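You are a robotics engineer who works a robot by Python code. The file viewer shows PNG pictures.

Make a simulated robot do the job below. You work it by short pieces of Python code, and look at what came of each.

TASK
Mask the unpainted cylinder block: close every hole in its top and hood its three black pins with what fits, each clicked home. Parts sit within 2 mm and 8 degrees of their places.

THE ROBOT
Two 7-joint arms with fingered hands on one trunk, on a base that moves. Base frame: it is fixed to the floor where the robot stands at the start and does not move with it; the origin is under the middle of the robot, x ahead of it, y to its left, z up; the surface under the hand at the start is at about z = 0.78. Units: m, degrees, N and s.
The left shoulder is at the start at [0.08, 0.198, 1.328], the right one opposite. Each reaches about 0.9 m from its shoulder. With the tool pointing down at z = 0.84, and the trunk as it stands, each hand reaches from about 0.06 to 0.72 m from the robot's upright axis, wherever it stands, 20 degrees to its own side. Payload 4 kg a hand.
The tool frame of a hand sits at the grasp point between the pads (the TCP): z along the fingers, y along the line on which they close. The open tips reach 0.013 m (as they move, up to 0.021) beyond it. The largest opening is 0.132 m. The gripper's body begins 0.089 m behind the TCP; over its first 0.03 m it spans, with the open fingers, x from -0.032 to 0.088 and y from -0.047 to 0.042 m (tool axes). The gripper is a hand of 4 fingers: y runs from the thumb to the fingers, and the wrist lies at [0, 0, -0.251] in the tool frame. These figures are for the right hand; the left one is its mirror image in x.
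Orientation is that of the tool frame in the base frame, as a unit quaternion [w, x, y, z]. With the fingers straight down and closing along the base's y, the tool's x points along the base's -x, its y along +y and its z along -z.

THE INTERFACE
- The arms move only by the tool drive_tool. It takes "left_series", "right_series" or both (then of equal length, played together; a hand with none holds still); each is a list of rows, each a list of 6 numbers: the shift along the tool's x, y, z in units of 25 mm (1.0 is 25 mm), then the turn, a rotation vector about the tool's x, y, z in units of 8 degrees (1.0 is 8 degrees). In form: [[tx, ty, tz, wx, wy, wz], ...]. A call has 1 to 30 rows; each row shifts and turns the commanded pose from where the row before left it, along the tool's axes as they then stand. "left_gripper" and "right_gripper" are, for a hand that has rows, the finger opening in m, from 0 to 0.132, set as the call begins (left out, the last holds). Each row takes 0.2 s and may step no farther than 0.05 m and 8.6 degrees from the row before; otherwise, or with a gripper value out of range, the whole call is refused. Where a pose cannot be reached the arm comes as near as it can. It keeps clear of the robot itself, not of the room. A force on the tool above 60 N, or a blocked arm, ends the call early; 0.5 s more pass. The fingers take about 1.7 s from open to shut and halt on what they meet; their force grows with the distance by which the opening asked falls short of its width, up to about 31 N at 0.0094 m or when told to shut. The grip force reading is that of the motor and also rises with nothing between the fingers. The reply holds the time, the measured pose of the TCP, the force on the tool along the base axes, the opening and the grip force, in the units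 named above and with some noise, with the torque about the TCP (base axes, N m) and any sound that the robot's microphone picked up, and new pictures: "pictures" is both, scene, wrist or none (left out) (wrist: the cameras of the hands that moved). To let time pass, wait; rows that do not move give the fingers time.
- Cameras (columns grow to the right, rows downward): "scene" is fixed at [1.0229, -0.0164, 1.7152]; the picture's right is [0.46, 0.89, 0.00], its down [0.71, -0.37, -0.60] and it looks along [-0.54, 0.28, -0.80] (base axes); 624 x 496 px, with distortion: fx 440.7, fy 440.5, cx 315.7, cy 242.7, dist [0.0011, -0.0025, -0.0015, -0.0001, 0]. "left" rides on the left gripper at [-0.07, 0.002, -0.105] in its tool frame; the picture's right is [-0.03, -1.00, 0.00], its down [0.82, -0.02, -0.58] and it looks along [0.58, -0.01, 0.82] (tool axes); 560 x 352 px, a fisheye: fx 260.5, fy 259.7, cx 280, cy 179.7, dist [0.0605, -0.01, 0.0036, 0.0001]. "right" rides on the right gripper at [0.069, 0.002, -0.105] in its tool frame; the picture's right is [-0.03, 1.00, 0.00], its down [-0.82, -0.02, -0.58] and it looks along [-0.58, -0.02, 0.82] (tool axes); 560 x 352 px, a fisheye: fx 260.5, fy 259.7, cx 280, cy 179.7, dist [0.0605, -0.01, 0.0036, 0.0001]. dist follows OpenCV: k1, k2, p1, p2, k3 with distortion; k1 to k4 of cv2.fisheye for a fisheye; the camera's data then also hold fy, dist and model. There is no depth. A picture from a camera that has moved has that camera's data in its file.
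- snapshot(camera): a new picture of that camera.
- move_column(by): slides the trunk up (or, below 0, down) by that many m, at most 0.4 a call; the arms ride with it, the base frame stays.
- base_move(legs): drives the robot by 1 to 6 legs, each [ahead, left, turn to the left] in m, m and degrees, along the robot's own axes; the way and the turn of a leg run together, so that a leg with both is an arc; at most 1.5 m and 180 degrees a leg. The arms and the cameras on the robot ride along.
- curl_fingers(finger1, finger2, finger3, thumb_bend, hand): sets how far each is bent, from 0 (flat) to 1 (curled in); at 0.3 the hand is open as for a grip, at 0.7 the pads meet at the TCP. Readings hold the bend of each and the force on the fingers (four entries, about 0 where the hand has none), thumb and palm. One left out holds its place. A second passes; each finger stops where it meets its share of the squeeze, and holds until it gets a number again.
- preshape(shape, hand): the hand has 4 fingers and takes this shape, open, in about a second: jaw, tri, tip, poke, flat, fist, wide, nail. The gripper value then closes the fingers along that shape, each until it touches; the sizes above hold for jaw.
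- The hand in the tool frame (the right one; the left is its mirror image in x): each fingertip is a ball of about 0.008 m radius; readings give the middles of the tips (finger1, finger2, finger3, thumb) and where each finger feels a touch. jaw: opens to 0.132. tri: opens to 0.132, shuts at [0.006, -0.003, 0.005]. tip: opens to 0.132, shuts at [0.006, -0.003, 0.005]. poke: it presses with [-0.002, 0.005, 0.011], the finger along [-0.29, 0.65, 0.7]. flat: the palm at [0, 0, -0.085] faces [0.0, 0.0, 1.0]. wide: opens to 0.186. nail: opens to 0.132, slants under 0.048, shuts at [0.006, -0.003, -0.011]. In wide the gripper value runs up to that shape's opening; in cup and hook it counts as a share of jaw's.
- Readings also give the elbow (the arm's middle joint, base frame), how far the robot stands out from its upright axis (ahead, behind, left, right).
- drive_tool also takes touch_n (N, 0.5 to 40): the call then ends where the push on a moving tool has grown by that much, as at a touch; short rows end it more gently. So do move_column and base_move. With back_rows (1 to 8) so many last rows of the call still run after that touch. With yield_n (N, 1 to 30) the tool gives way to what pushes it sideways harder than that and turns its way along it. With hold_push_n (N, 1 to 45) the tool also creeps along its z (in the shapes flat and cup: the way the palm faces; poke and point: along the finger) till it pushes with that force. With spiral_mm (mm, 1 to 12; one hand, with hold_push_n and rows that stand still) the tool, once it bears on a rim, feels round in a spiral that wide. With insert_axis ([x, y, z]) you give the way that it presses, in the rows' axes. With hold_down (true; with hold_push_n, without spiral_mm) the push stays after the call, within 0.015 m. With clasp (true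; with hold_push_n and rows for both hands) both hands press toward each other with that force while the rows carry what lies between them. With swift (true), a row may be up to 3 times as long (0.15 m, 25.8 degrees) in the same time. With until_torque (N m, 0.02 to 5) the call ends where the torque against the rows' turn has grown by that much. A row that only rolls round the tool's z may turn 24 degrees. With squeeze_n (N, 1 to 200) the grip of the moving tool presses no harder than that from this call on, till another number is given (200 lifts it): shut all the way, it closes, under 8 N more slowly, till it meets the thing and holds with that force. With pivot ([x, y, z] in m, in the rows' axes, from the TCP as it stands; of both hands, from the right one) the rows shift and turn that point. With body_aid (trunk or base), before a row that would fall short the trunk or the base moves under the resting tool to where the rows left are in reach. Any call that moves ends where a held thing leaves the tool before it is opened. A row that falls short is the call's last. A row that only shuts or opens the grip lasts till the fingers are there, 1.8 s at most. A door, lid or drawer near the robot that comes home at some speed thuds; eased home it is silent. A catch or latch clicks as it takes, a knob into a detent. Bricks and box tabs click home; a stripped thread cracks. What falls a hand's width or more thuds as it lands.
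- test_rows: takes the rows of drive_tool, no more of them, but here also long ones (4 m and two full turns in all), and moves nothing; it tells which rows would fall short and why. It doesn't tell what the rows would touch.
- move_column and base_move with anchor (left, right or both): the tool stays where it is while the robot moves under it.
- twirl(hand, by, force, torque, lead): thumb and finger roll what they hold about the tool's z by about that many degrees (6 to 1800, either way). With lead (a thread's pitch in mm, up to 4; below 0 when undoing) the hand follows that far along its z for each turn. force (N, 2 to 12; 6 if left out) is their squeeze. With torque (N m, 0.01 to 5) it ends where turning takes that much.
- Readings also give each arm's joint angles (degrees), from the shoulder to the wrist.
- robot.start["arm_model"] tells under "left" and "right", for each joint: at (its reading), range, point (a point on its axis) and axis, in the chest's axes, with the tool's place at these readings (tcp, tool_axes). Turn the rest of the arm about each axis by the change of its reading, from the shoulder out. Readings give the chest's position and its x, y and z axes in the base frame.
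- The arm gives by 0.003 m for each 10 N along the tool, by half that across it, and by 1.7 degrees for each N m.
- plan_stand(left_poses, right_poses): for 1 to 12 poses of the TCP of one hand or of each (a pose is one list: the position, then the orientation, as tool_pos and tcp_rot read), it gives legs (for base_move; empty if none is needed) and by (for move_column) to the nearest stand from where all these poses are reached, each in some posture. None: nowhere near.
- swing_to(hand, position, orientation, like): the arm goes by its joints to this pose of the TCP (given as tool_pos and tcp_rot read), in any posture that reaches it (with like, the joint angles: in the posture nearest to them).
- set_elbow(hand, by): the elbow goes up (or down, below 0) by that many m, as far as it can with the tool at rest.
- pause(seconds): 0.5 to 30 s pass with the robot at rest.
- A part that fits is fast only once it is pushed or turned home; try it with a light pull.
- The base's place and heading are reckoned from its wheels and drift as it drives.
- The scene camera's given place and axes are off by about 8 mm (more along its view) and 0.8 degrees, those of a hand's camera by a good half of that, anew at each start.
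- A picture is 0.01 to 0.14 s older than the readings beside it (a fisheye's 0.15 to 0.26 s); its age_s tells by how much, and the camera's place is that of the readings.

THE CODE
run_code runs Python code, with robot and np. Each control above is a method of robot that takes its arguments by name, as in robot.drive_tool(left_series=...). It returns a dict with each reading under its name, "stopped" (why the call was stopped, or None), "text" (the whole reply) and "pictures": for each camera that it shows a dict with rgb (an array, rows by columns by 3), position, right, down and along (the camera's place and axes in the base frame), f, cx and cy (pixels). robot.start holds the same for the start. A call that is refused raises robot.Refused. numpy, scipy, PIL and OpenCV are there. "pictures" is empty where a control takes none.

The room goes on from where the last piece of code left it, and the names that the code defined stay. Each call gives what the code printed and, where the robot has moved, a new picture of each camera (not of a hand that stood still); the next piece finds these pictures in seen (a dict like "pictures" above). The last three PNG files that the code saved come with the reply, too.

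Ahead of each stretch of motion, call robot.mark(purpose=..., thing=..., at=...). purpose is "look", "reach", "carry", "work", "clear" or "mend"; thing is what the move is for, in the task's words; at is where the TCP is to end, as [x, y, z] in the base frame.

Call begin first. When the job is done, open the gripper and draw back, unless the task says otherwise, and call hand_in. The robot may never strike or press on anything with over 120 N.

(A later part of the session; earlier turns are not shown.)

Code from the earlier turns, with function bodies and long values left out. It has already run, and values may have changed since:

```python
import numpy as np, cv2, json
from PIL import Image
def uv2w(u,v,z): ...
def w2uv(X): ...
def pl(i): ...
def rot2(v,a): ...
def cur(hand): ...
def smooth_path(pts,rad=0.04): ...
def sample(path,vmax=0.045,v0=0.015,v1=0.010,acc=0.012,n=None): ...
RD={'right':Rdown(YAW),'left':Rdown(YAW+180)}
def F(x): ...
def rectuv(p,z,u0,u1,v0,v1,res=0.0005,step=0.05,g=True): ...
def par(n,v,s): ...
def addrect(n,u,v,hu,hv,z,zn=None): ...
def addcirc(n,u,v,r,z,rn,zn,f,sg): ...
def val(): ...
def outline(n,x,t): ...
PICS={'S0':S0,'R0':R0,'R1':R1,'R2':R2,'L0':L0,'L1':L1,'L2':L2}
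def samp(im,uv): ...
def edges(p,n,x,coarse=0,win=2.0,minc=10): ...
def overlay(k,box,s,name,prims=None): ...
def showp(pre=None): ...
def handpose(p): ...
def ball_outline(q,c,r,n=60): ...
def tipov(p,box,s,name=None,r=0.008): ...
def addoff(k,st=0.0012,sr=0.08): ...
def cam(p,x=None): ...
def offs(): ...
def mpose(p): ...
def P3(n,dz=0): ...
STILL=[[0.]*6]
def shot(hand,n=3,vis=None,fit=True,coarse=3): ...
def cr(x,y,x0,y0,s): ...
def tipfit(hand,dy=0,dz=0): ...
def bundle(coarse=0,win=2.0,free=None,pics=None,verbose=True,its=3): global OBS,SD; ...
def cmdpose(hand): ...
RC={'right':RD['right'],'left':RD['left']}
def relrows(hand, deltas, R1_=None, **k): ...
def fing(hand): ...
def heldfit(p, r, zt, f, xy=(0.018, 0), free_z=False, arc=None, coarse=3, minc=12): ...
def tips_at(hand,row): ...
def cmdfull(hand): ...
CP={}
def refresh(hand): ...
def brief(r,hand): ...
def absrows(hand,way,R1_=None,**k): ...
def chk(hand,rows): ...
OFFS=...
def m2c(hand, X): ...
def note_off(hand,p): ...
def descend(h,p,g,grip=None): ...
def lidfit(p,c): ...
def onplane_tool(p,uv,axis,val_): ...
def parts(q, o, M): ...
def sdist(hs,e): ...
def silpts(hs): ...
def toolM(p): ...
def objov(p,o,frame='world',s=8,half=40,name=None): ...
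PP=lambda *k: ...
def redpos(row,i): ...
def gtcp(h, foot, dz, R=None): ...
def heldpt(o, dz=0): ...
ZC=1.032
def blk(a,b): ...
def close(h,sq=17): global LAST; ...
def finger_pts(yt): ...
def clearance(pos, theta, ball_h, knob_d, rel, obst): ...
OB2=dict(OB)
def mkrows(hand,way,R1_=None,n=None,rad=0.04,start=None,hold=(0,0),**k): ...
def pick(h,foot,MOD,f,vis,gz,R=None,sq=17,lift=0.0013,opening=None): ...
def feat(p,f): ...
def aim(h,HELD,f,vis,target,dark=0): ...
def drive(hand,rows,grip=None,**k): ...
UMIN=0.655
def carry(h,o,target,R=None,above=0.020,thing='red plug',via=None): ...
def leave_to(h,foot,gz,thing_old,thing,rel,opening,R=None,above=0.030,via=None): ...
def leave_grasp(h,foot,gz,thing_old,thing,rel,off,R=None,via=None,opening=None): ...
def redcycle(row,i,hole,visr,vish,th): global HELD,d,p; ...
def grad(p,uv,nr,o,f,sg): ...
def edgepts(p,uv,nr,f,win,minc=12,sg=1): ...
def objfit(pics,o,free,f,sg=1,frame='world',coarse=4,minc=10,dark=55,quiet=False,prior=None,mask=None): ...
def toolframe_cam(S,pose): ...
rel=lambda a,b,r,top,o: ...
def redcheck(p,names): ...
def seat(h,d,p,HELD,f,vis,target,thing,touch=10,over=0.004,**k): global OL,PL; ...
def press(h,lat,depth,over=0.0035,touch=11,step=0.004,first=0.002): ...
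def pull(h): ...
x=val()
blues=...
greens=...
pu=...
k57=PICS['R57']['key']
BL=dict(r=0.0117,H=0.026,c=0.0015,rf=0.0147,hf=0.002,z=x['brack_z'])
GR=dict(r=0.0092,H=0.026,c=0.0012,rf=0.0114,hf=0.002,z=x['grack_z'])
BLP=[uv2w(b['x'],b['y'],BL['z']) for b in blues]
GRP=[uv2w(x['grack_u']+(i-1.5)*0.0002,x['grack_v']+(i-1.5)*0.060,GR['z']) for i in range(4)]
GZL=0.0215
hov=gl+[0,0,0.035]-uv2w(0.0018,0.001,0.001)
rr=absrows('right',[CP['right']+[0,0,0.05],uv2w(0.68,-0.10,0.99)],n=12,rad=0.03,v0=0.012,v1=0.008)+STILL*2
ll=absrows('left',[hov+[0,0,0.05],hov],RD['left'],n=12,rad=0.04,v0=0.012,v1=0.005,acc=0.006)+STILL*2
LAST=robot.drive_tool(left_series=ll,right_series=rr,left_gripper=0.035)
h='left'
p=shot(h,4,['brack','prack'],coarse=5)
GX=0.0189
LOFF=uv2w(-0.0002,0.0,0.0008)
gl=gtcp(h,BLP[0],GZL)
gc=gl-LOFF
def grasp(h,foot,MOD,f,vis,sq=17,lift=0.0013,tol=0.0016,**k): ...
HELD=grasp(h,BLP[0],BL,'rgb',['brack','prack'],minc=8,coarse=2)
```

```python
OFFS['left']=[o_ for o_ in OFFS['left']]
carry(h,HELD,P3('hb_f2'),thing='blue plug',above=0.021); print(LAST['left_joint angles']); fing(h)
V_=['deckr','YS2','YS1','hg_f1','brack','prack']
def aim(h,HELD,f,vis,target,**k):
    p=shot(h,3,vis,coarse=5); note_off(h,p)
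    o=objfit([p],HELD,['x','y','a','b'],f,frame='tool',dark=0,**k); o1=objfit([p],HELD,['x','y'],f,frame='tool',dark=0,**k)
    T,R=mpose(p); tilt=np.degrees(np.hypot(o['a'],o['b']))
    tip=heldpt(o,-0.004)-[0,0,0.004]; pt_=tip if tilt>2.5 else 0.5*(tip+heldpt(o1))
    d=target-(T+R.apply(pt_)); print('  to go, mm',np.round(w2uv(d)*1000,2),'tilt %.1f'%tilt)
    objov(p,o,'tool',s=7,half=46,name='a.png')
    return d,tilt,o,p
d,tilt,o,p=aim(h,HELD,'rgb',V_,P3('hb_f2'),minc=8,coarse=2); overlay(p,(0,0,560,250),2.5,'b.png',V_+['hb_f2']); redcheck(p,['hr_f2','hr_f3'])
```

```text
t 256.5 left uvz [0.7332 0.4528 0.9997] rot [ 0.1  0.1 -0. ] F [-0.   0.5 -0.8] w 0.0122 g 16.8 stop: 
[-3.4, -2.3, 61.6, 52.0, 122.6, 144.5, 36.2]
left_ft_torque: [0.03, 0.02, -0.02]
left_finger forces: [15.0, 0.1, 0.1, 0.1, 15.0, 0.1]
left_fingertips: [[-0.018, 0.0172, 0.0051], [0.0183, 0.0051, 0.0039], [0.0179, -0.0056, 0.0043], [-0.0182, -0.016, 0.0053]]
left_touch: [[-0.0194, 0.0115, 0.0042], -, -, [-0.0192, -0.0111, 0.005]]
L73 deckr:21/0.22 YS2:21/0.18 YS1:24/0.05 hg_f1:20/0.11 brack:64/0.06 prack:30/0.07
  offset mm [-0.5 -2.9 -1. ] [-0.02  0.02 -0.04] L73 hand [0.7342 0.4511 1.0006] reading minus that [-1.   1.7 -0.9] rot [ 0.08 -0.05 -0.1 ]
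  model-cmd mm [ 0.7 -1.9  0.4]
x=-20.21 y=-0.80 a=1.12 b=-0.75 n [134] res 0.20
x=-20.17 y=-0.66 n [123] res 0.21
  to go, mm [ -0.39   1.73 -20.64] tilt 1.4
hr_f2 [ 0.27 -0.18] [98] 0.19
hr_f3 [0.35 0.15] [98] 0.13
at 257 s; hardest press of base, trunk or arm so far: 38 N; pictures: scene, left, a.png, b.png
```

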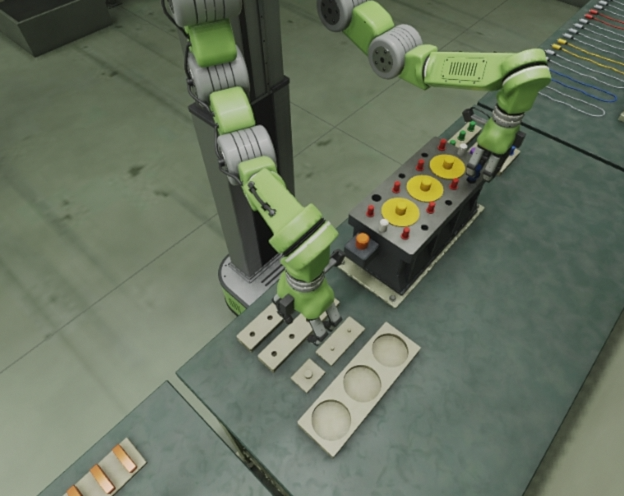

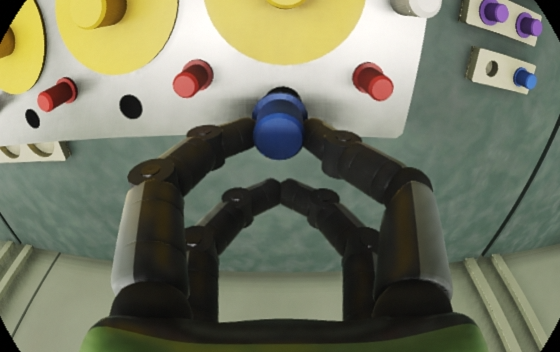

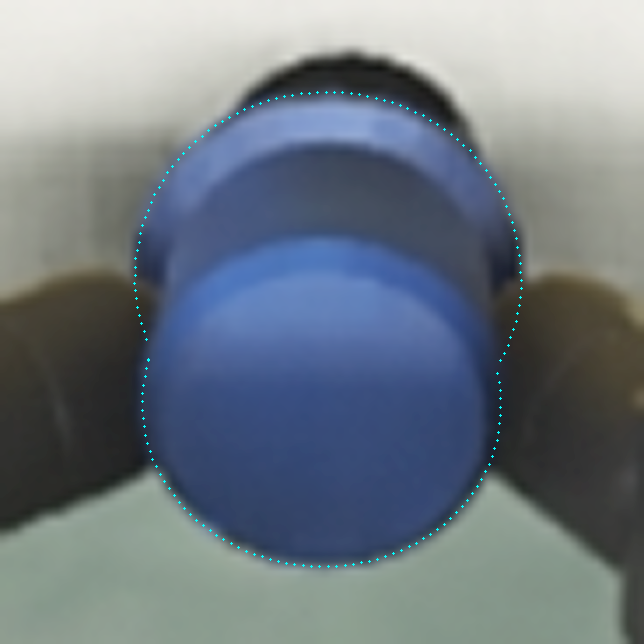

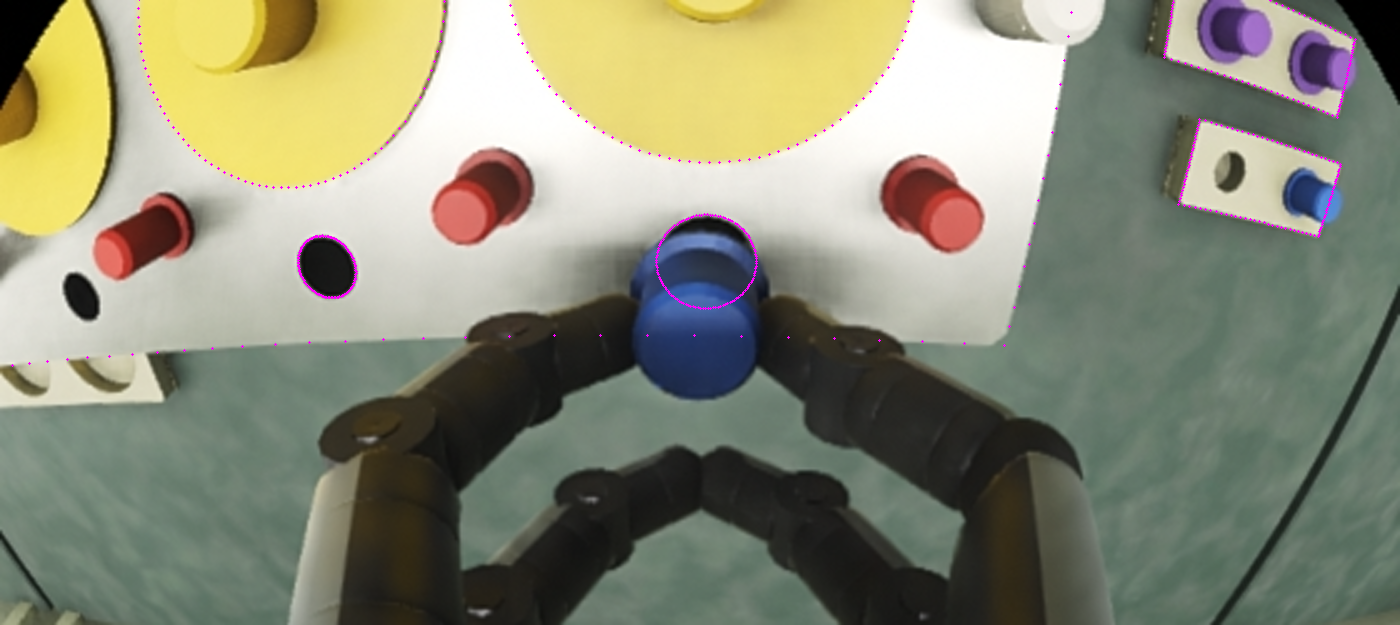

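```python
def pull(h):
    f=np.array(LAST[h+'_ft_force']); d=np.array([f[0]*0.00008,f[1]*0.00008,0.0023+0.00042*max(f[2],0)])
    r=drive(h,absrows(h,[CP[h]+d],n=2)+STILL*3); assert 'pop' not in r['text']; return -r[h+'_ft_force'][2]
print(seat(h,d+uv2w(0.0002,-0.0001,0),p,HELD,'rgb',V_,P3('hb_f2'),'blue plug',touch=11,over=0.0042,minc=8,coarse=2)); fing(h)
```

```text
t 258.7 left uvz [0.7341 0.455  0.9781] rot [ 0.1  0.1 -0. ] F [ 0.1 -0.3  5.3] w 0.0123 g 16.8 stop: 
   >> heard: snap
t 259.8 left uvz [0.733  0.4544 0.9797] rot [ 0.1  0.  -0. ] F [ 3.2 -0.4 -2.4] w 0.0122 g 16.9 stop: 
  pull 2.4
L74 deckr:15/0.17 YS2:21/0.13 YS1:21/0.10 hg_f1:20/0.08 brack:64/0.06 prack:26/0.08
  offset mm [-0.7 -2.2 -1.3] [ 0.    0.   -0.05] L74 hand [0.7338 0.4527 0.9797] reading minus that [-0.8  1.6  0. ] rot [ 0.07 -0.05 -0.1 ]
x=-20.04 y=-0.46 a=0.17 b=0.36 n [145] res 0.11
  foot minus seat, mm [-0.11 -0.03 -0.29]
True
left_ft_torque: [0.0, -0.05, 0.04]
left_finger forces: [17.2, 0.0, 0.0, 0.1, 16.1, 0.0]
left_fingertips: [[-0.0176, 0.017, 0.0043], [0.0183, 0.0051, 0.0039], [0.0179, -0.0056, 0.0043], [-0.0182, -0.016, 0.0053]]
left_touch: [[-0.0183, 0.0118, 0.0036], -, -, [-0.0186, -0.0109, 0.0052]]
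at 260 s; hardest press of base, trunk or arm so far: 38 N; pictures: scene, left, b.png
```

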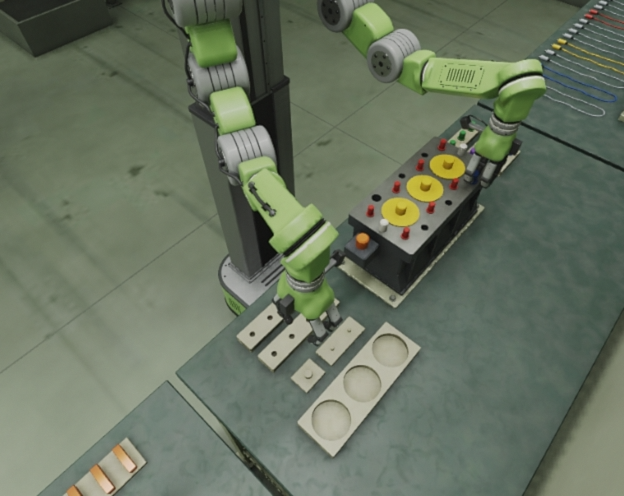

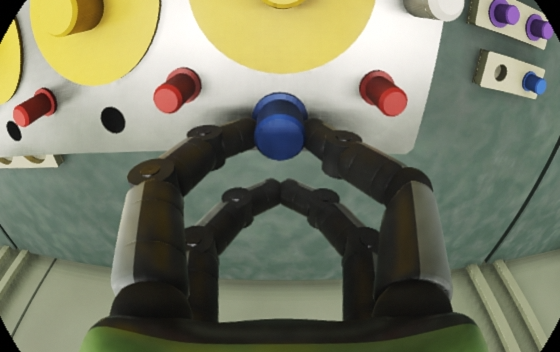

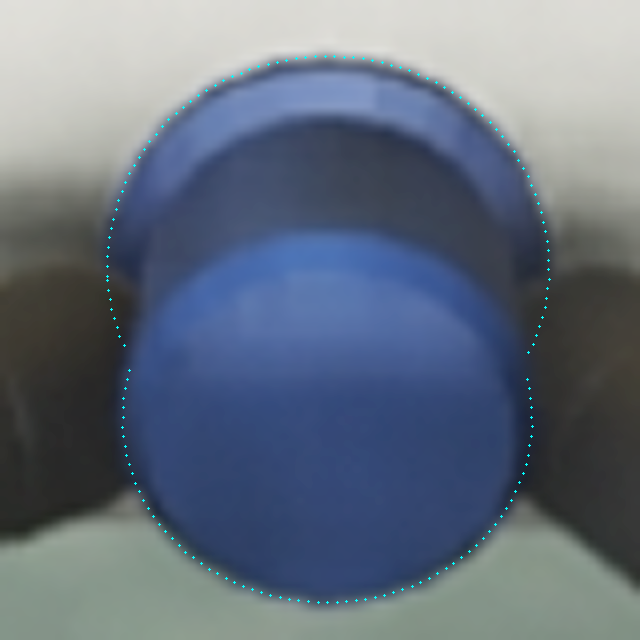

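```python
GX=0.0186; LOFF=uv2w(0.0,-0.0004,0.0006)
print(clearance((-68.2,-100),0,15,24,36,OB2))
leave_grasp(h,BLP[1],GZL,'blue plug','blue plug',0.034,LOFF)
HELD=grasp(h,BLP[1],BL,'rgb',['brack','prack'],minc=8,coarse=2)
carry(h,HELD,P3('hb_n0'),thing='blue plug',above=0.021,via=[uv2w(0.655,0.40,ZC+0.004)]); print(LAST['left_joint angles'])
V_=['deckr','YS0','YS1','hg_n1','hg_n2','rrack1']
d,tilt,o,p=aim(h,HELD,'rgb',V_,P3('hb_n0'),minc=8,coarse=2); overlay(p,(0,0,560,250),2.5,'b.png',V_+['hb_n0']); e=redcheck(p,['hr_n0','hr_n1'])
```

```text
(np.float64(3.7), 'Yf0')
t 261.7 left uvz [0.7316 0.4547 0.9796] rot [ 0.1  0.1 -0. ] F [-0.6  0.3 -0.1] w 0.0343 g 0.0 stop: 
t 266.3 left uvz [0.7099 0.8079 0.82  ] rot [-0.   0.1 -0. ] F [-0.1  0.  -0.4] w 0.0342 g 0.0 stop: 
L75 brack:53/0.14 prack:32/0.15
  offset mm [-1.2  0.3 -1.1] [-0.01  0.01  0.  ] L75 hand [0.7091 0.8099 0.8199] reading minus that [ 0.8 -2.   0.1] rot [ 0.08 -0.06  0.  ]
  model-cmd mm [-1.   0.8  0.2]
x=691.48 y=808.65 n [100] res 0.10
  part minus model [-0. -0.  0.] in tool [-17.7   1.2  21.1]
t 268.0 left uvz [0.7098 0.8079 0.8198] rot [-0.   0.1 -0. ] F [0.1 0.5 0. ] w 0.012 g 8.1 stop: 
  fingers [7.7, 0.1, 0.0, 0.0, 7.8, 0.0] [-0.0179, 0.0171, 0.0055] [-0.0182, -0.0171, 0.0044]
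L76 brack:55/0.16 prack:33/0.15
  offset mm [-0.6 -1.1 -0.2] [-0.02 -0.    0.  ] L76 hand [0.7095 0.8085 0.8206] reading minus that [ 0.3 -0.6 -0.8] rot [ 0.06 -0.07 -0.01]
  model-cmd mm [-0.6 -0.5  1. ]
  foot by rack [-18.1  -0.1  21.8]
x=-18.68 y=-0.40 n [151] res 0.15
t 273.6 left uvz [0.5934 0.2553 0.9994] rot [ 0.1  0.1 -0. ] F [-0.7  0.3  1.4] w 0.0125 g 17.0 stop: 
[-35.7, -15.5, 60.5, 71.8, 110.4, 158.8, 56.5]
L77 deckr:41/0.24 YS0:21/0.13 YS1:25/0.13 hg_n1:20/0.15 hg_n2:20/0.04 rrack1:59/0.14
  offset mm [-0.7 -4.4 -0.5] [-0.    0.   -0.08] L77 hand [0.5948 0.2507 1.0013] reading minus that [-1.4  4.6 -1.9] rot [ 0.1  -0.09 -0.05]
  model-cmd mm [-0.1 -3.7  0.3]
x=-18.94 y=-0.48 a=0.70 b=0.86 n [132] res 0.16
x=-19.04 y=-0.37 n [126] res 0.13
  to go, mm [  0.92   2.16 -20.84] tilt 1.1
Traceback (most recent call last):
  File "code86", line 8, in <module>
    d,tilt,o,p=aim(h,HELD,'rgb',V_,P3('hb_n0'),minc=8,coarse=2); overlay(p,(0,0,560,250),2.5,'b.png',V_+['hb_n0']); e=redcheck(p,['hr_n0','hr_n1'])
                                                                                                                      ~~~~~~~~^^^^^^^^^^^^^^^^^^^^^
  File "code69", line 5, in redcheck
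    f_=w2uv(P3(n)); o_=objfit([p],dict(RED,x=f_[0],y=f_[1],z=f_[2]),['x','y'],'red',quiet=True,coarse=2); e=np.array([o_['x']-f_[0],o_['y']-f_[1]]); es.append(e); print(n,np.round(e*1000,2),o_['_n'],'%.2f'%o_['_res'])
                       ~~~~~~^^^^^^^^^^^^^^^^^^^^^^^^^^^^^^^^^^^^^^^^^^^^^^^^^^^^^^^^^^^^^^^^^^^^^^^^^^^
  File "code63", line 36, in objfit
    s=least_squares(res,[o.get(k,0) for k in free],x_scale=[0.02 if k in 'ab' else 0.001 for k in free],loss='cauchy',f_scale=0.35 if it else 1.5)
  File "code63", line 35, in res
    return np.concatenate(r_)
           ~~~~~~~~~~~~~~^^^^
ValueError: need at least one array to concatenate
at 274 s; hardest press of base, trunk or arm so far: 38 N; pictures: scene, left, a.png, b.png
```

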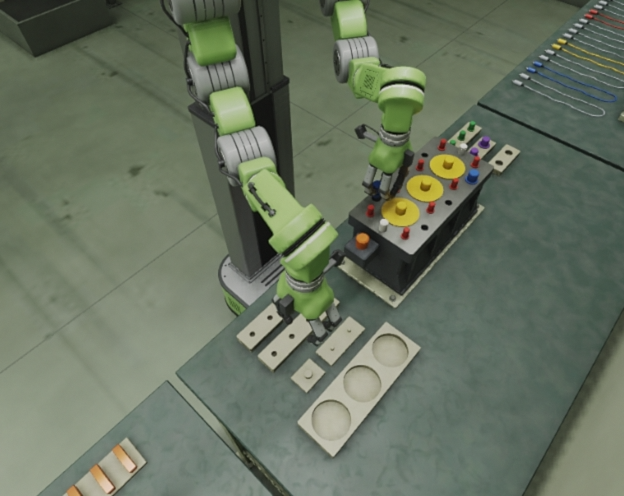

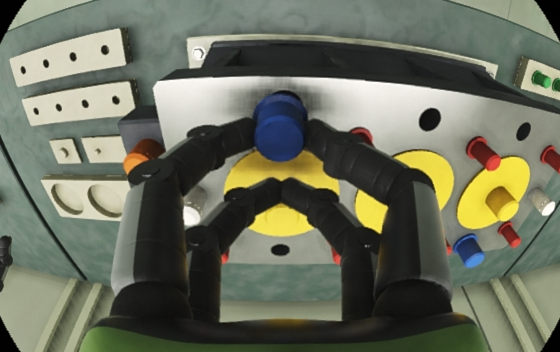

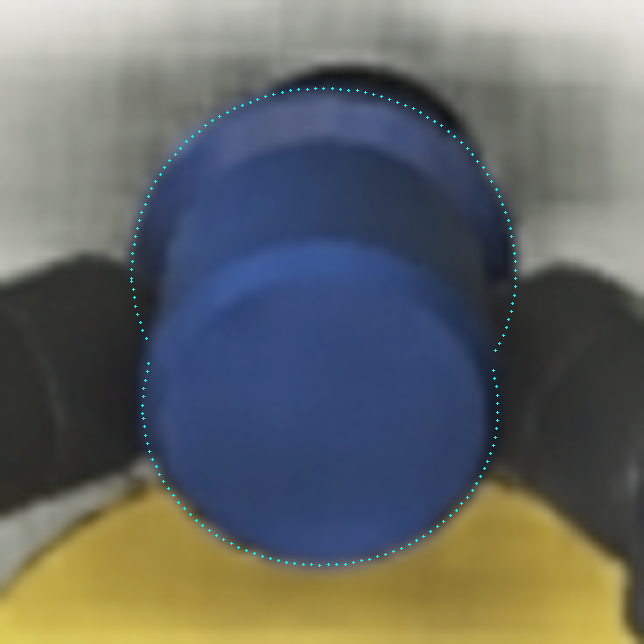

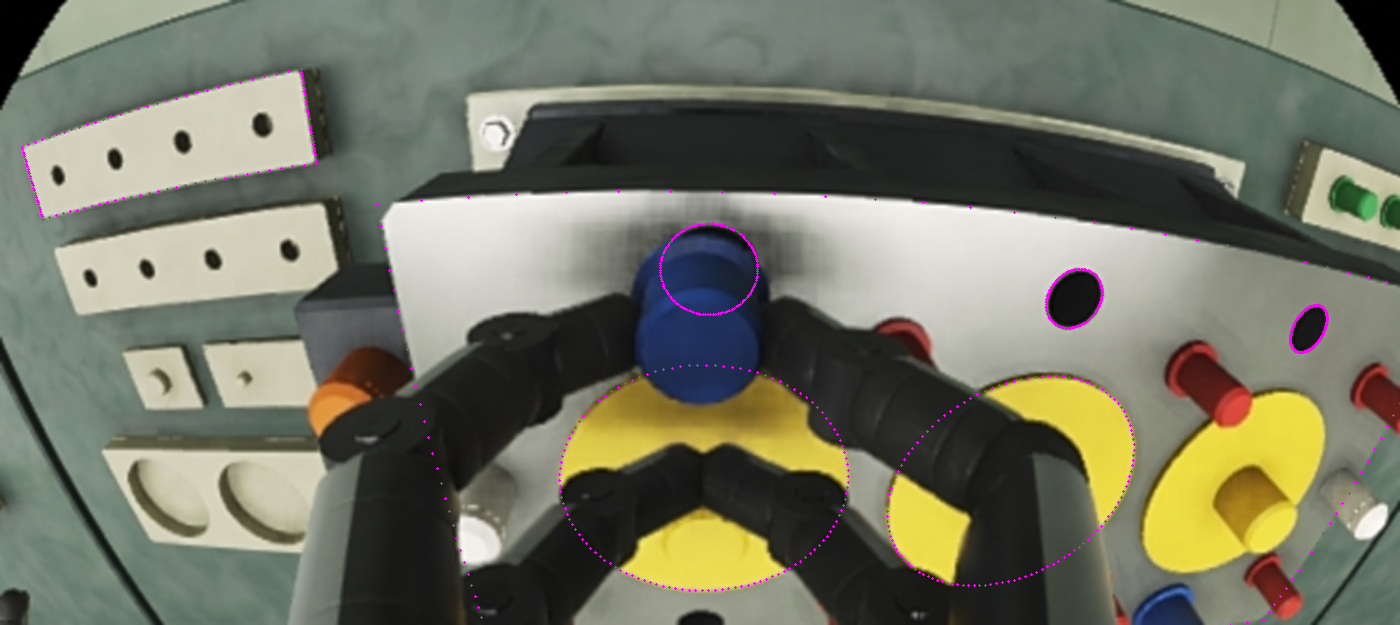

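```python
LAST=robot.pause(seconds=0.5); brief(LAST,h); OFFS[h].pop()
d,tilt,o,p=aim(h,HELD,'rgb',V_,P3('hb_n0'),minc=8,coarse=2)
assert tilt<3 and np.hypot(d[0],d[1])<0.0035
print(seat(h,d,p,HELD,'rgb',V_,P3('hb_n0'),'blue plug',touch=11,over=0.0042,minc=8,coarse=2)); fing(h)
```

```text
t 274.1 left uvz [0.5934 0.2553 0.9993] rot [ 0.1  0.1 -0. ] F [ 0.   0.  -0.4] w 0.0125 g 16.5 stop: 
L78 deckr:42/0.20 YS0:22/0.22 YS1:22/0.16 hg_n1:20/0.10 hg_n2:20/0.07 rrack1:59/0.14
  offset mm [-0.7 -2.4 -1. ] [-0.02 -0.   -0.06] L78 hand [0.5947 0.2527 1.0007] reading minus that [-1.3  2.7 -1.4] rot [ 0.1  -0.07 -0.04]
  model-cmd mm [-0.2 -1.8 -0.3]
x=-18.97 y=-0.47 a=0.88 b=0.83 n [128] res 0.16
x=-19.04 y=-0.34 n [125] res 0.17
  to go, mm [  1.04   0.17 -20.21] tilt 1.2
t 276.3 left uvz [0.5955 0.2543 0.9782] rot [-0.   0.1 -0. ] F [-0.4  0.3  3.6] w 0.0125 g 16.9 stop: 
   >> heard: snap
t 277.4 left uvz [0.596  0.2547 0.9801] rot [0.1 0.  0.1] F [-0.3 -1.3 -3. ] w 0.0124 g 17.3 stop: 
  pull 3.0
L79 deckr:35/0.21 YS0:22/0.13 YS1:23/0.14 hg_n1:20/0.07 hg_n2:20/0.09 rrack1:52/0.14
  offset mm [-0.4 -2.8 -0.6] [-0.02 -0.03 -0.05] L79 hand [0.5962 0.2532 0.9799] reading minus that [-0.2  1.5  0.2] rot [ 0.13 -0.1   0.01]
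x=-19.02 y=-0.49 a=0.07 b=1.47 n [138] res 0.13
  foot minus seat, mm [ 0.22  0.09 -0.54]
True
left_ft_torque: [-0.03, -0.06, 0.03]
left_finger forces: [15.0, 0.0, 0.1, 0.1, 13.4, 0.0]
left_fingertips: [[-0.0185, 0.0171, 0.0052], [0.018, 0.004, 0.005], [0.0187, -0.0055, 0.0049], [-0.018, -0.0156, 0.0044]]
left_touch: [[-0.0185, 0.0122, 0.0049], -, -, [-0.0189, -0.0114, 0.0043]]
at 277 s; hardest press of base, trunk or arm so far: 38 N; pictures: scene, left, a.png, b.png
```

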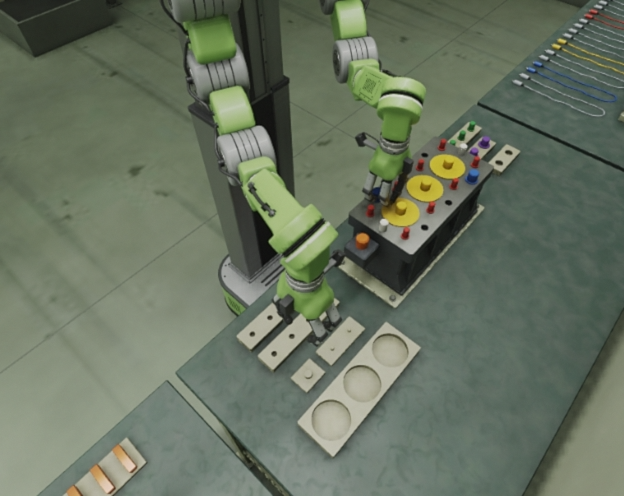

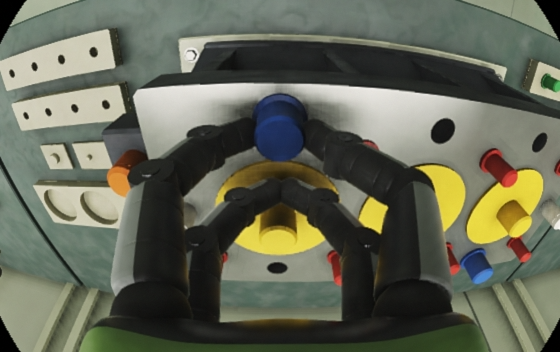

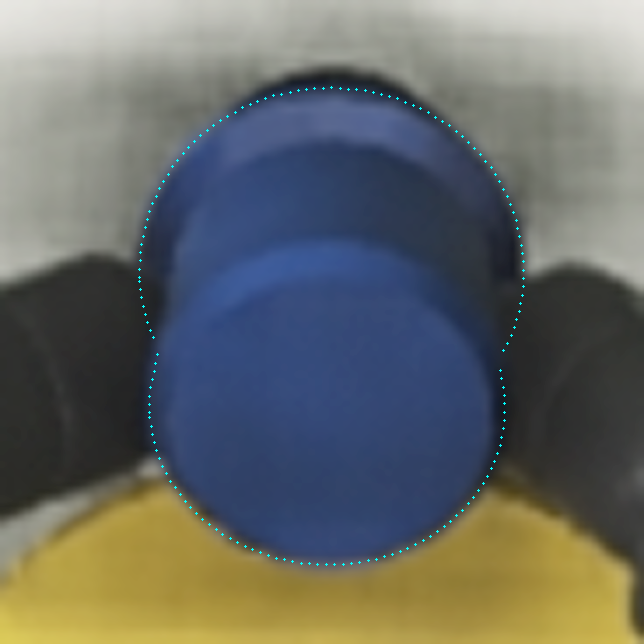

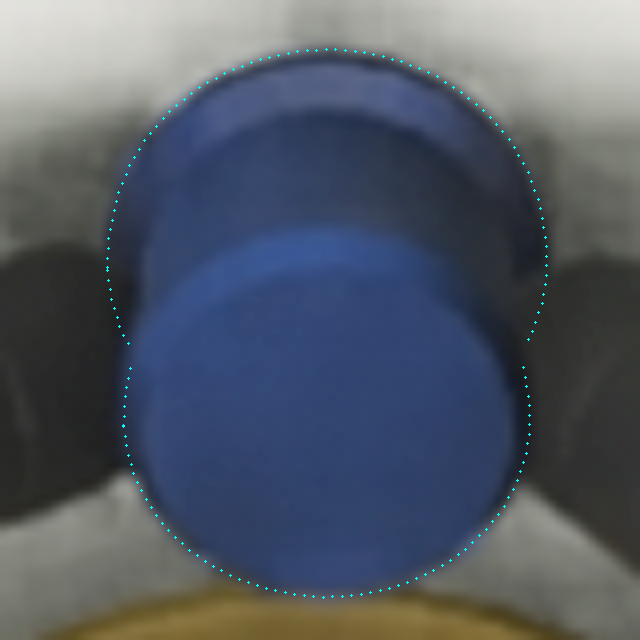

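```python
def carry(h,o,target,R=None,above=0.020,thing='red plug',via=None):
    R=R or RD[h]; seat=target-R.apply(heldpt(o)); hov=m2c(h,seat+[0,0,above]); a=w2uv(CP[h]); b=w2uv(hov)
    way=[CP[h]+[0,0,0.06],uv2w(max(0.5*(a[0]+b[0]),UMIN),max(0.63,a[1]-0.15),ZC+0.008)]
    way+= (via or [])+[np.r_[hov[:2],max(ZC+0.002,hov[2]+0.015)],hov]
    rows=absrows(h,way,R,rad=0.035,v0=0.008,v1=0.004,acc=0.008,hold=(2,2)); rows+=STILL*min(5,30-len(rows))
    chk(h,rows); robot.mark(purpose="carry",thing=thing,at=F(seat)); drive(h,rows)
robot.mark(purpose="clear",thing="blue plug",at=F(CP[h]+[0,0,0.05]))
drive(h,STILL,0.034)
LAST=robot.move_column(by=0.03); brief(LAST,h); print(LAST['chest position'])
for hh in('right','left'): CP[hh],RC[hh]=cmdfull(hh)
foot=GRP[3]; g=gtcp(h,foot,GZL); gc=g-uv2w(-0.0005,-0.0003,0.0006)
rows=absrows(h,[np.r_[CP[h][:2],ZC+0.005],uv2w(0.655,0.42,ZC+0.002),uv2w(0.655,0.66,ZC-0.005),gc+[0,0,0.075],gc],RD[h],rad=0.035,v0=0.012,v1=0.004,acc=0.007)+STILL*3
chk(h,rows); robot.mark(purpose="reach",thing="green plug",at=F(g)); drive(h,rows,0.029); print(LAST['left_joint angles'])
HELD=grasp(h,foot,GR,'rgb',['grack','prack','brack'],minc=8,coarse=2); fing(h)
objov(PICS[list(PICS)[-1]],HELD,'tool',half=44,name='a.png')
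```

```text
t 278.9 left uvz [0.5966 0.2551 0.9795] rot [ 0.1  0.  -0. ] F [-0.6 -0.3  0.3] w 0.0345 g 0.1 stop: 
t 279.9 left uvz [0.5943 0.2542 1.0092] rot [ 0.1  0.  -0. ] F [ 0.6 -0.2  0.2] w 0.0338 g 0.0 stop: 
[0.0871, 0.3371, 1.4322]
right cmd [ 0.6806 -0.1011  1.0191] [ -0.008  -0.003 -89.945] [1.0002 1.     0.9999]
left cmd [0.5954 0.2545 1.0082] [0.037 0.006 0.001] [1.0002 1.     0.9998]
t 285.6 left uvz [0.5653 0.8288 0.8203] rot [-0. -0. -0.] F [ 0.5 -0.2 -0.3] w 0.029 g 0.1 stop: 
[50.8, 5.5, 36.3, 37.6, 151.5, 94.9, 10.9]
L80 grack:51/0.08 prack:39/0.09 brack:45/0.11
  offset mm [-2.1  0.3 -0.9] [-0.01  0.04 -0.03] L80 hand [0.5641 0.8307 0.8214] reading minus that [ 1.2 -1.9 -1.1] rot [ 0.11 -0.04  0.01]
  model-cmd mm [-1.1  1.6  1.6]
x=545.52 y=829.38 n [86] res 0.35
  part minus model [-0.6  0.6  0. ] in tool [-18.6   1.3  22.5]
t 287.3 left uvz [0.5657 0.8288 0.8199] rot [-0. -0. -0.] F [-0.1  0.5  0.1] w 0.0113 g 16.9 stop: 
  fingers [13.5, 0.0, 0.1, 0.0, 13.9, 0.1] [-0.0179, 0.0163, 0.0037] [-0.0177, -0.014, 0.004]
L81 grack:54/0.11 prack:38/0.14 brack:38/0.09
  offset mm [-1.9 -1.2 -0.9] [-0.04  0.05 -0.04] L81 hand [0.5644 0.8292 0.821 ] reading minus that [ 1.3 -0.4 -1.1] rot [ 0.08 -0.05 -0.01]
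  model-cmd mm [-0.7  0.1  1.2]
  foot by rack [-18.9  -0.2  22. ]
x=-19.18 y=-0.80 n [117] res 0.19
left_ft_torque: [0.02, -0.02, -0.01]
left_finger forces: [13.5, 0.0, 0.1, 0.0, 13.9, 0.1]
left_fingertips: [[-0.0179, 0.0163, 0.0037], [0.018, 0.0055, 0.0046], [0.0178, -0.0048, 0.0037], [-0.0177, -0.014, 0.004]]
left_touch: [[-0.0195, 0.0098, 0.0035], -, -, [-0.0186, -0.0088, 0.0037]]
at 287 s; hardest press of base, trunk or arm so far: 38 N; pictures: scene, right, left, a.png
```

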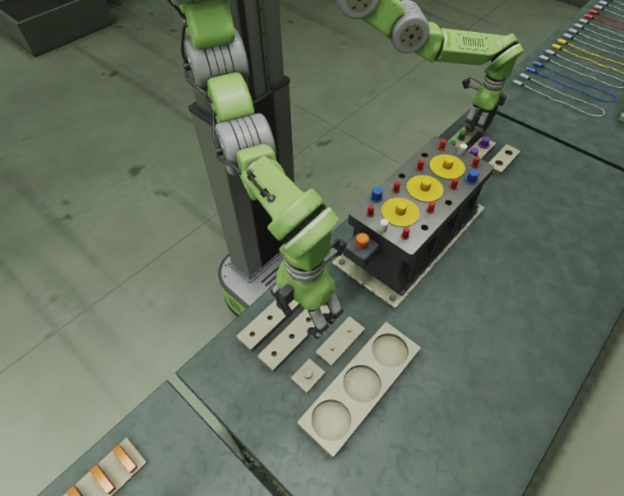

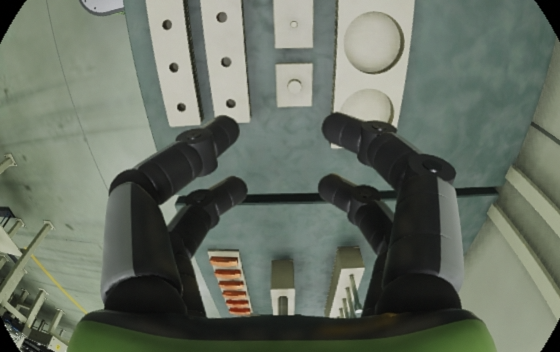

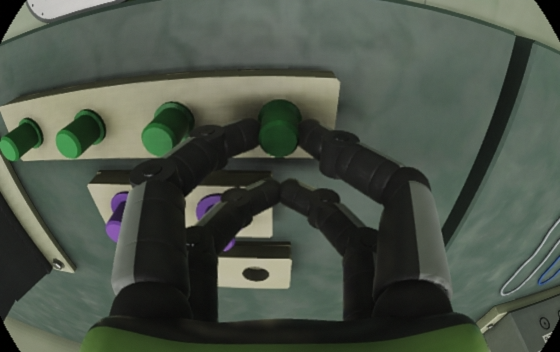

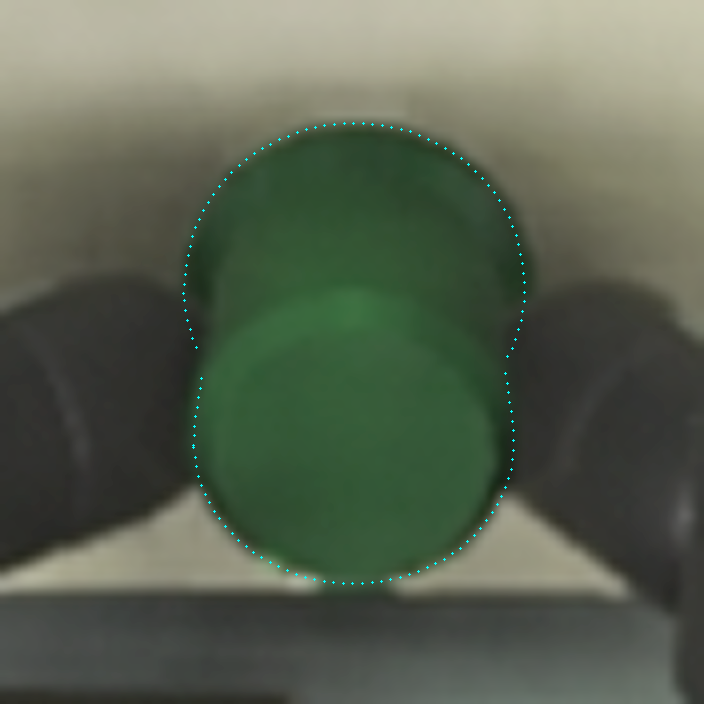

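```python
carry(h,HELD,P3('hg_f0'),thing='green plug',above=0.021); print(LAST['left_joint angles'])
V_=['deckr','YS0','YS1','YS2','hg_f1','yrack']
d,tilt,o,p=aim(h,HELD,'rgb',V_,P3('hg_f0'),minc=8,coarse=2); overlay(p,(0,0,560,250),2.5,'b.png',V_+['hg_f0']); e=redcheck(p,['hr_f0','hr_f1'])
```

```text
t 294.0 left uvz [0.7299 0.2553 1.0025] rot [ 0.1  0.  -0. ] F [ 0.3 -0.4  0.2] w 0.0104 g 17.1 stop: 
[-26.6, 13.7, 43.1, 48.7, 130.7, 133.3, 67.6]
L82 deckr:19/0.19 YS0:23/0.26 YS1:27/0.12 YS2:13/0.13 hg_f1:20/0.13 yrack:71/0.07
  offset mm [-0.8 -2.2 -1.3] [0.   0.06 0.1 ] L82 hand [0.7312 0.253  1.0022] reading minus that [-1.4  2.3  0.3] rot [ 0.06 -0.03  0.01]
  model-cmd mm [ 1.1 -1.6  0.6]
x=-19.58 y=-0.83 a=0.30 b=0.89 n [105] res 0.16
x=-19.65 y=-0.89 n [99] res 0.15
  to go, mm [ -0.56  -0.03 -21.58] tilt 0.9
hr_f0 [ 0.43 -0.11] [96] 0.19
hr_f1 [0.36 0.02] [96] 0.13
at 294 s; hardest press of base, trunk or arm so far: 38 N; pictures: scene, left, a.png, b.png
```

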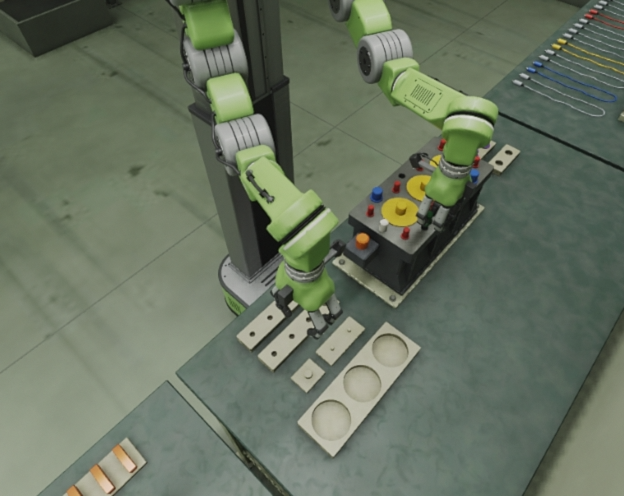

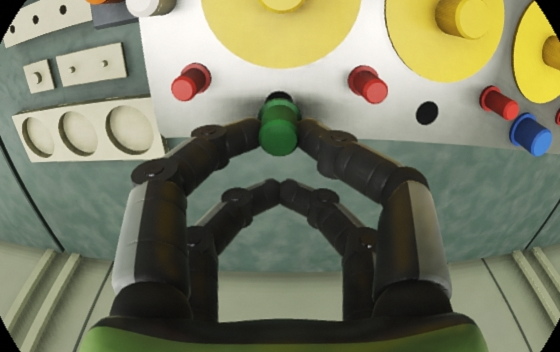

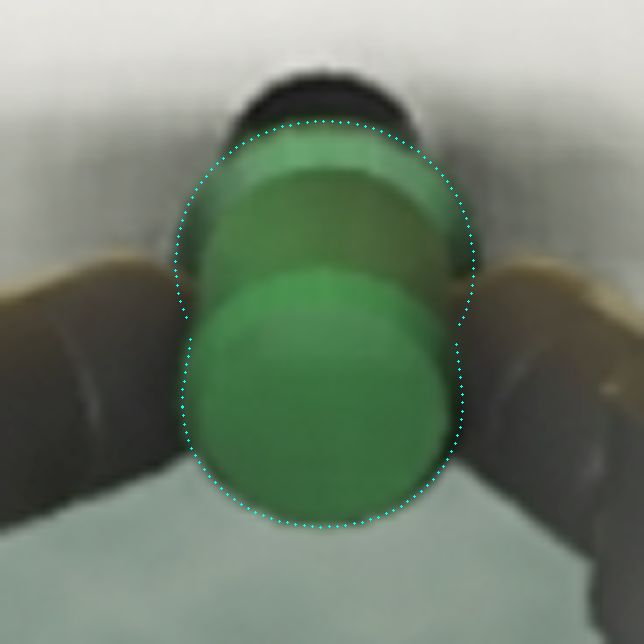

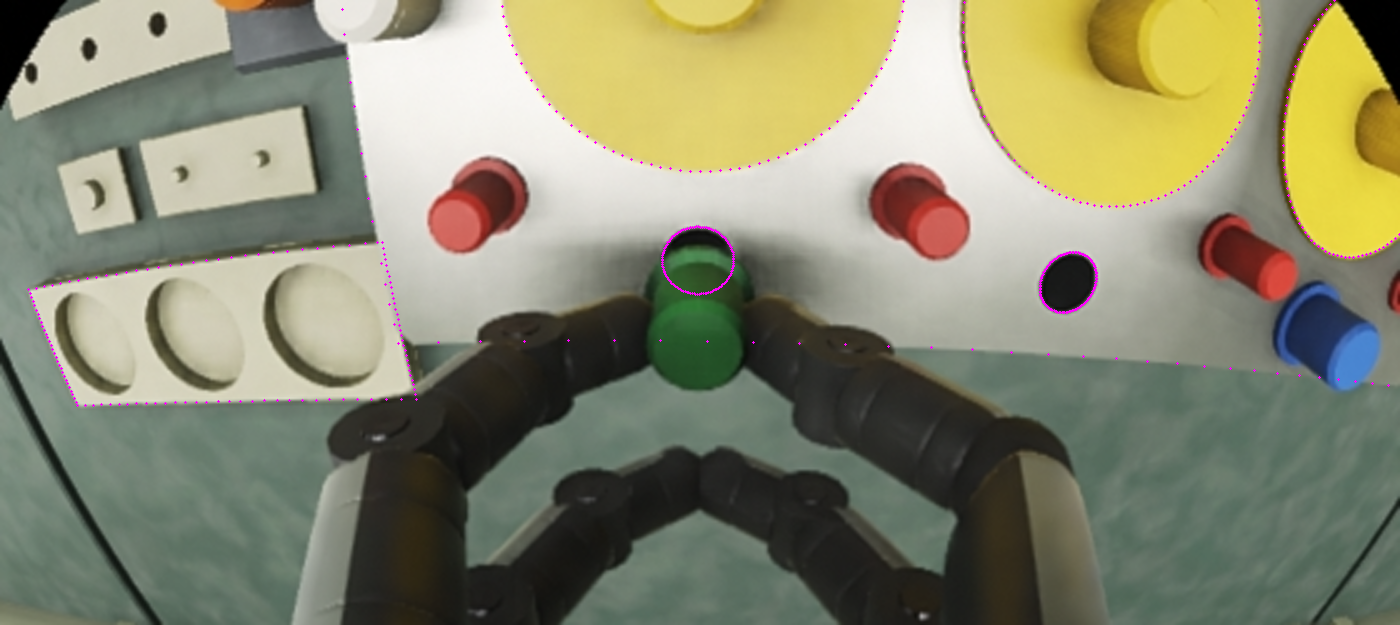

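```python
assert seat(h,d+uv2w(0.0002,0,0),p,HELD,'rgb',V_,P3('hg_f0'),'green plug',touch=11,over=0.0042,minc=8,coarse=2)
GOFF=uv2w(-0.0007,0.0001,0.001)
def leave_grasp(h,foot,gz,thing_old,thing,rel,off,via=None):
    R=RD[h]; g=gtcp(h,foot,gz,R); gc=g-off; b=w2uv(gc)
    top=np.r_[CP[h][:2],ZC]
    way=[top]+(via or [])+[uv2w(UMIN,max(0.63,b[1]-0.15),ZC-0.005),gc+[0,0,0.075],gc]
    rows=absrows(h,way,R,rad=0.035,v0=0.012,v1=0.004,acc=0.007)+STILL*3
    chk(h,rows)
    robot.mark(purpose="clear",thing=thing_old,at=F(top)); drive(h,STILL,rel)
    robot.mark(purpose="reach",thing=thing,at=F(g)); drive(h,rows)
def greencycle(i,hole,vish,via_out=None,via_in=None):
    global HELD,d,p
    leave_grasp(h,GRP[i],GZL,'green plug','green plug',0.029,GOFF,via_out); print(LAST['left_joint angles'])
    HELD=grasp(h,GRP[i],GR,'rgb',['grack','prack','brack'],minc=8,coarse=2)
    carry(h,HELD,P3(hole),thing='green plug',above=0.021,via=via_in); print(LAST['left_joint angles'])
    d,tilt,o,p=aim(h,HELD,'rgb',vish,P3(hole),minc=8,coarse=2)
    assert tilt<3 and np.hypot(d[0],d[1])<0.002 and o['_res']<0.4
    assert seat(h,d,p,HELD,'rgb',vish,P3(hole),'green plug',touch=11,over=0.0042,minc=8,coarse=2)
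greencycle(2,'hg_f1',['deckr','YS0','YS1','YS2'])
```

```text
t 296.5 left uvz [0.7306 0.2544 0.9788] rot [-0.  -0.   0.1] F [ 0.7 -0.7  5.1] w 0.0097 g 16.7 stop: 
   >> heard: snap
t 298.0 left uvz [0.7308 0.2555 0.9796] rot [ 0.1 -0.1  0.1] F [ 0.6 -1.9 -2. ] w 0.0095 g 16.1 stop: 
  pull 2.0
L83 deckr:16/0.12 YS0:23/0.23 YS1:24/0.13 hg_f1:20/0.15 yrack:60/0.09
  offset mm [ 0.  -1.  -0.4] [0.02 0.07 0.  ] L83 hand [0.731  0.2531 0.9804] reading minus that [-0.1  2.4 -0.8] rot [ 0.09 -0.06  0.08]
x=-19.94 y=-0.96 a=-0.12 b=1.64 n [113] res 0.14
  foot minus seat, mm [-0.32 -0.07 -0.3 ]
t 299.3 left uvz [0.7307 0.256  0.9799] rot [ 0.1  0.  -0.1] F [ 0.6 -0.9  0. ] w 0.0289 g 0.1 stop: 
t 305.0 left uvz [0.564  0.7687 0.8187] rot [-0.  -0.  -0.1] F [ 0.6 -1.   0.8] w 0.0288 g 0.0 stop: 
[45.4, -6.3, 40.8, 48.0, 149.7, 98.9, 14.5]
L84 grack:55/0.15 prack:26/0.11 brack:72/0.08
  offset mm [-2.6 -1.   1.2] [ 0.03 -0.1   0.  ] L84 hand [0.5642 0.7693 0.8213] reading minus that [-0.1 -0.5 -2.6] rot [ 0.03 -0.05 -0.04]
  model-cmd mm [-1.   0.5  1.9]
x=545.40 y=769.06 n [94] res 0.34
  part minus model [-0.5  0.2  0. ] in tool [-18.8   0.2  22.4]
t 306.7 left uvz [0.5644 0.7688 0.8189] rot [ 0.1  0.  -0.1] F [0.5 0.5 0.2] w 0.0093 g 16.8 stop: 
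  fingers [14.1, 0.0, 0.0, 0.0, 14.3, 0.0] [-0.0182, 0.0154, 0.0053] [-0.0185, -0.0144, 0.0051]
L85 grack:57/0.15 prack:24/0.09 brack:55/0.10
  offset mm [-2.8 -1.6  0.2] [ 0.04 -0.09  0.01] L85 hand [0.5642 0.7688 0.8206] reading minus that [ 0.2  0.  -1.7] rot [ 0.07 -0.07 -0.05]
  model-cmd mm [-0.9  0.1  1.2]
  foot by rack [-18.9  -0.2  21.7]
x=-19.48 y=-0.45 n [116] res 0.22
t 312.4 left uvz [0.7314 0.3537 0.9998] rot [ 0.1  0.  -0.1] F [0.4 0.2 0.1] w 0.0098 g 17.0 stop: 
[-15.7, 2.4, 52.3, 52.8, 128.2, 136.9, 54.2]
L86 deckr:12/0.23 YS0:26/0.14 YS1:23/0.34 YS2:27/0.12
  offset mm [-0.7 -1.7 -1.9] [-0.03  0.01 -0.  ] L86 hand [0.7305 0.3521 1.0005] reading minus that [ 0.9  1.6 -0.7] rot [ 0.04 -0.11 -0.07]
  model-cmd mm [ 0.4 -2.3 -0.3]
x=-19.67 y=-0.71 a=0.75 b=1.32 n [107] res 0.20
x=-19.70 y=-0.80 n [97] res 0.20
  to go, mm [  0.69   0.76 -20.2 ] tilt 1.5
t 314.5 left uvz [0.7304 0.3561 0.9791] rot [-0.  -0.  -0.1] F [-0.5 -1.5  3.6] w 0.0097 g 17.1 stop: 
   >> heard: snap
t 315.6 left uvz [0.7312 0.3555 0.9793] rot [0.1 0.  0.1] F [ 0.5 -1.8 -3.3] w 0.0099 g 17.1 stop: 
  pull 3.3
L87 deckr:12/0.16 YS0:23/0.17 YS1:23/0.36 YS2:23/0.13
  offset mm [-0.2 -2.4 -0.3] [-0.03 -0.   -0.03] L87 hand [0.7312 0.353  0.9796] reading minus that [ 0.   2.5 -0.3] rot [ 0.06 -0.07  0.01]
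x=-19.78 y=-0.83 a=0.38 b=1.60 n [117] res 0.19
  foot minus seat, mm [-0.32  0.05 -0.67]
at 316 s; hardest press of base, trunk or arm so far: 38 N; pictures: scene, left, a.png, b.png
```

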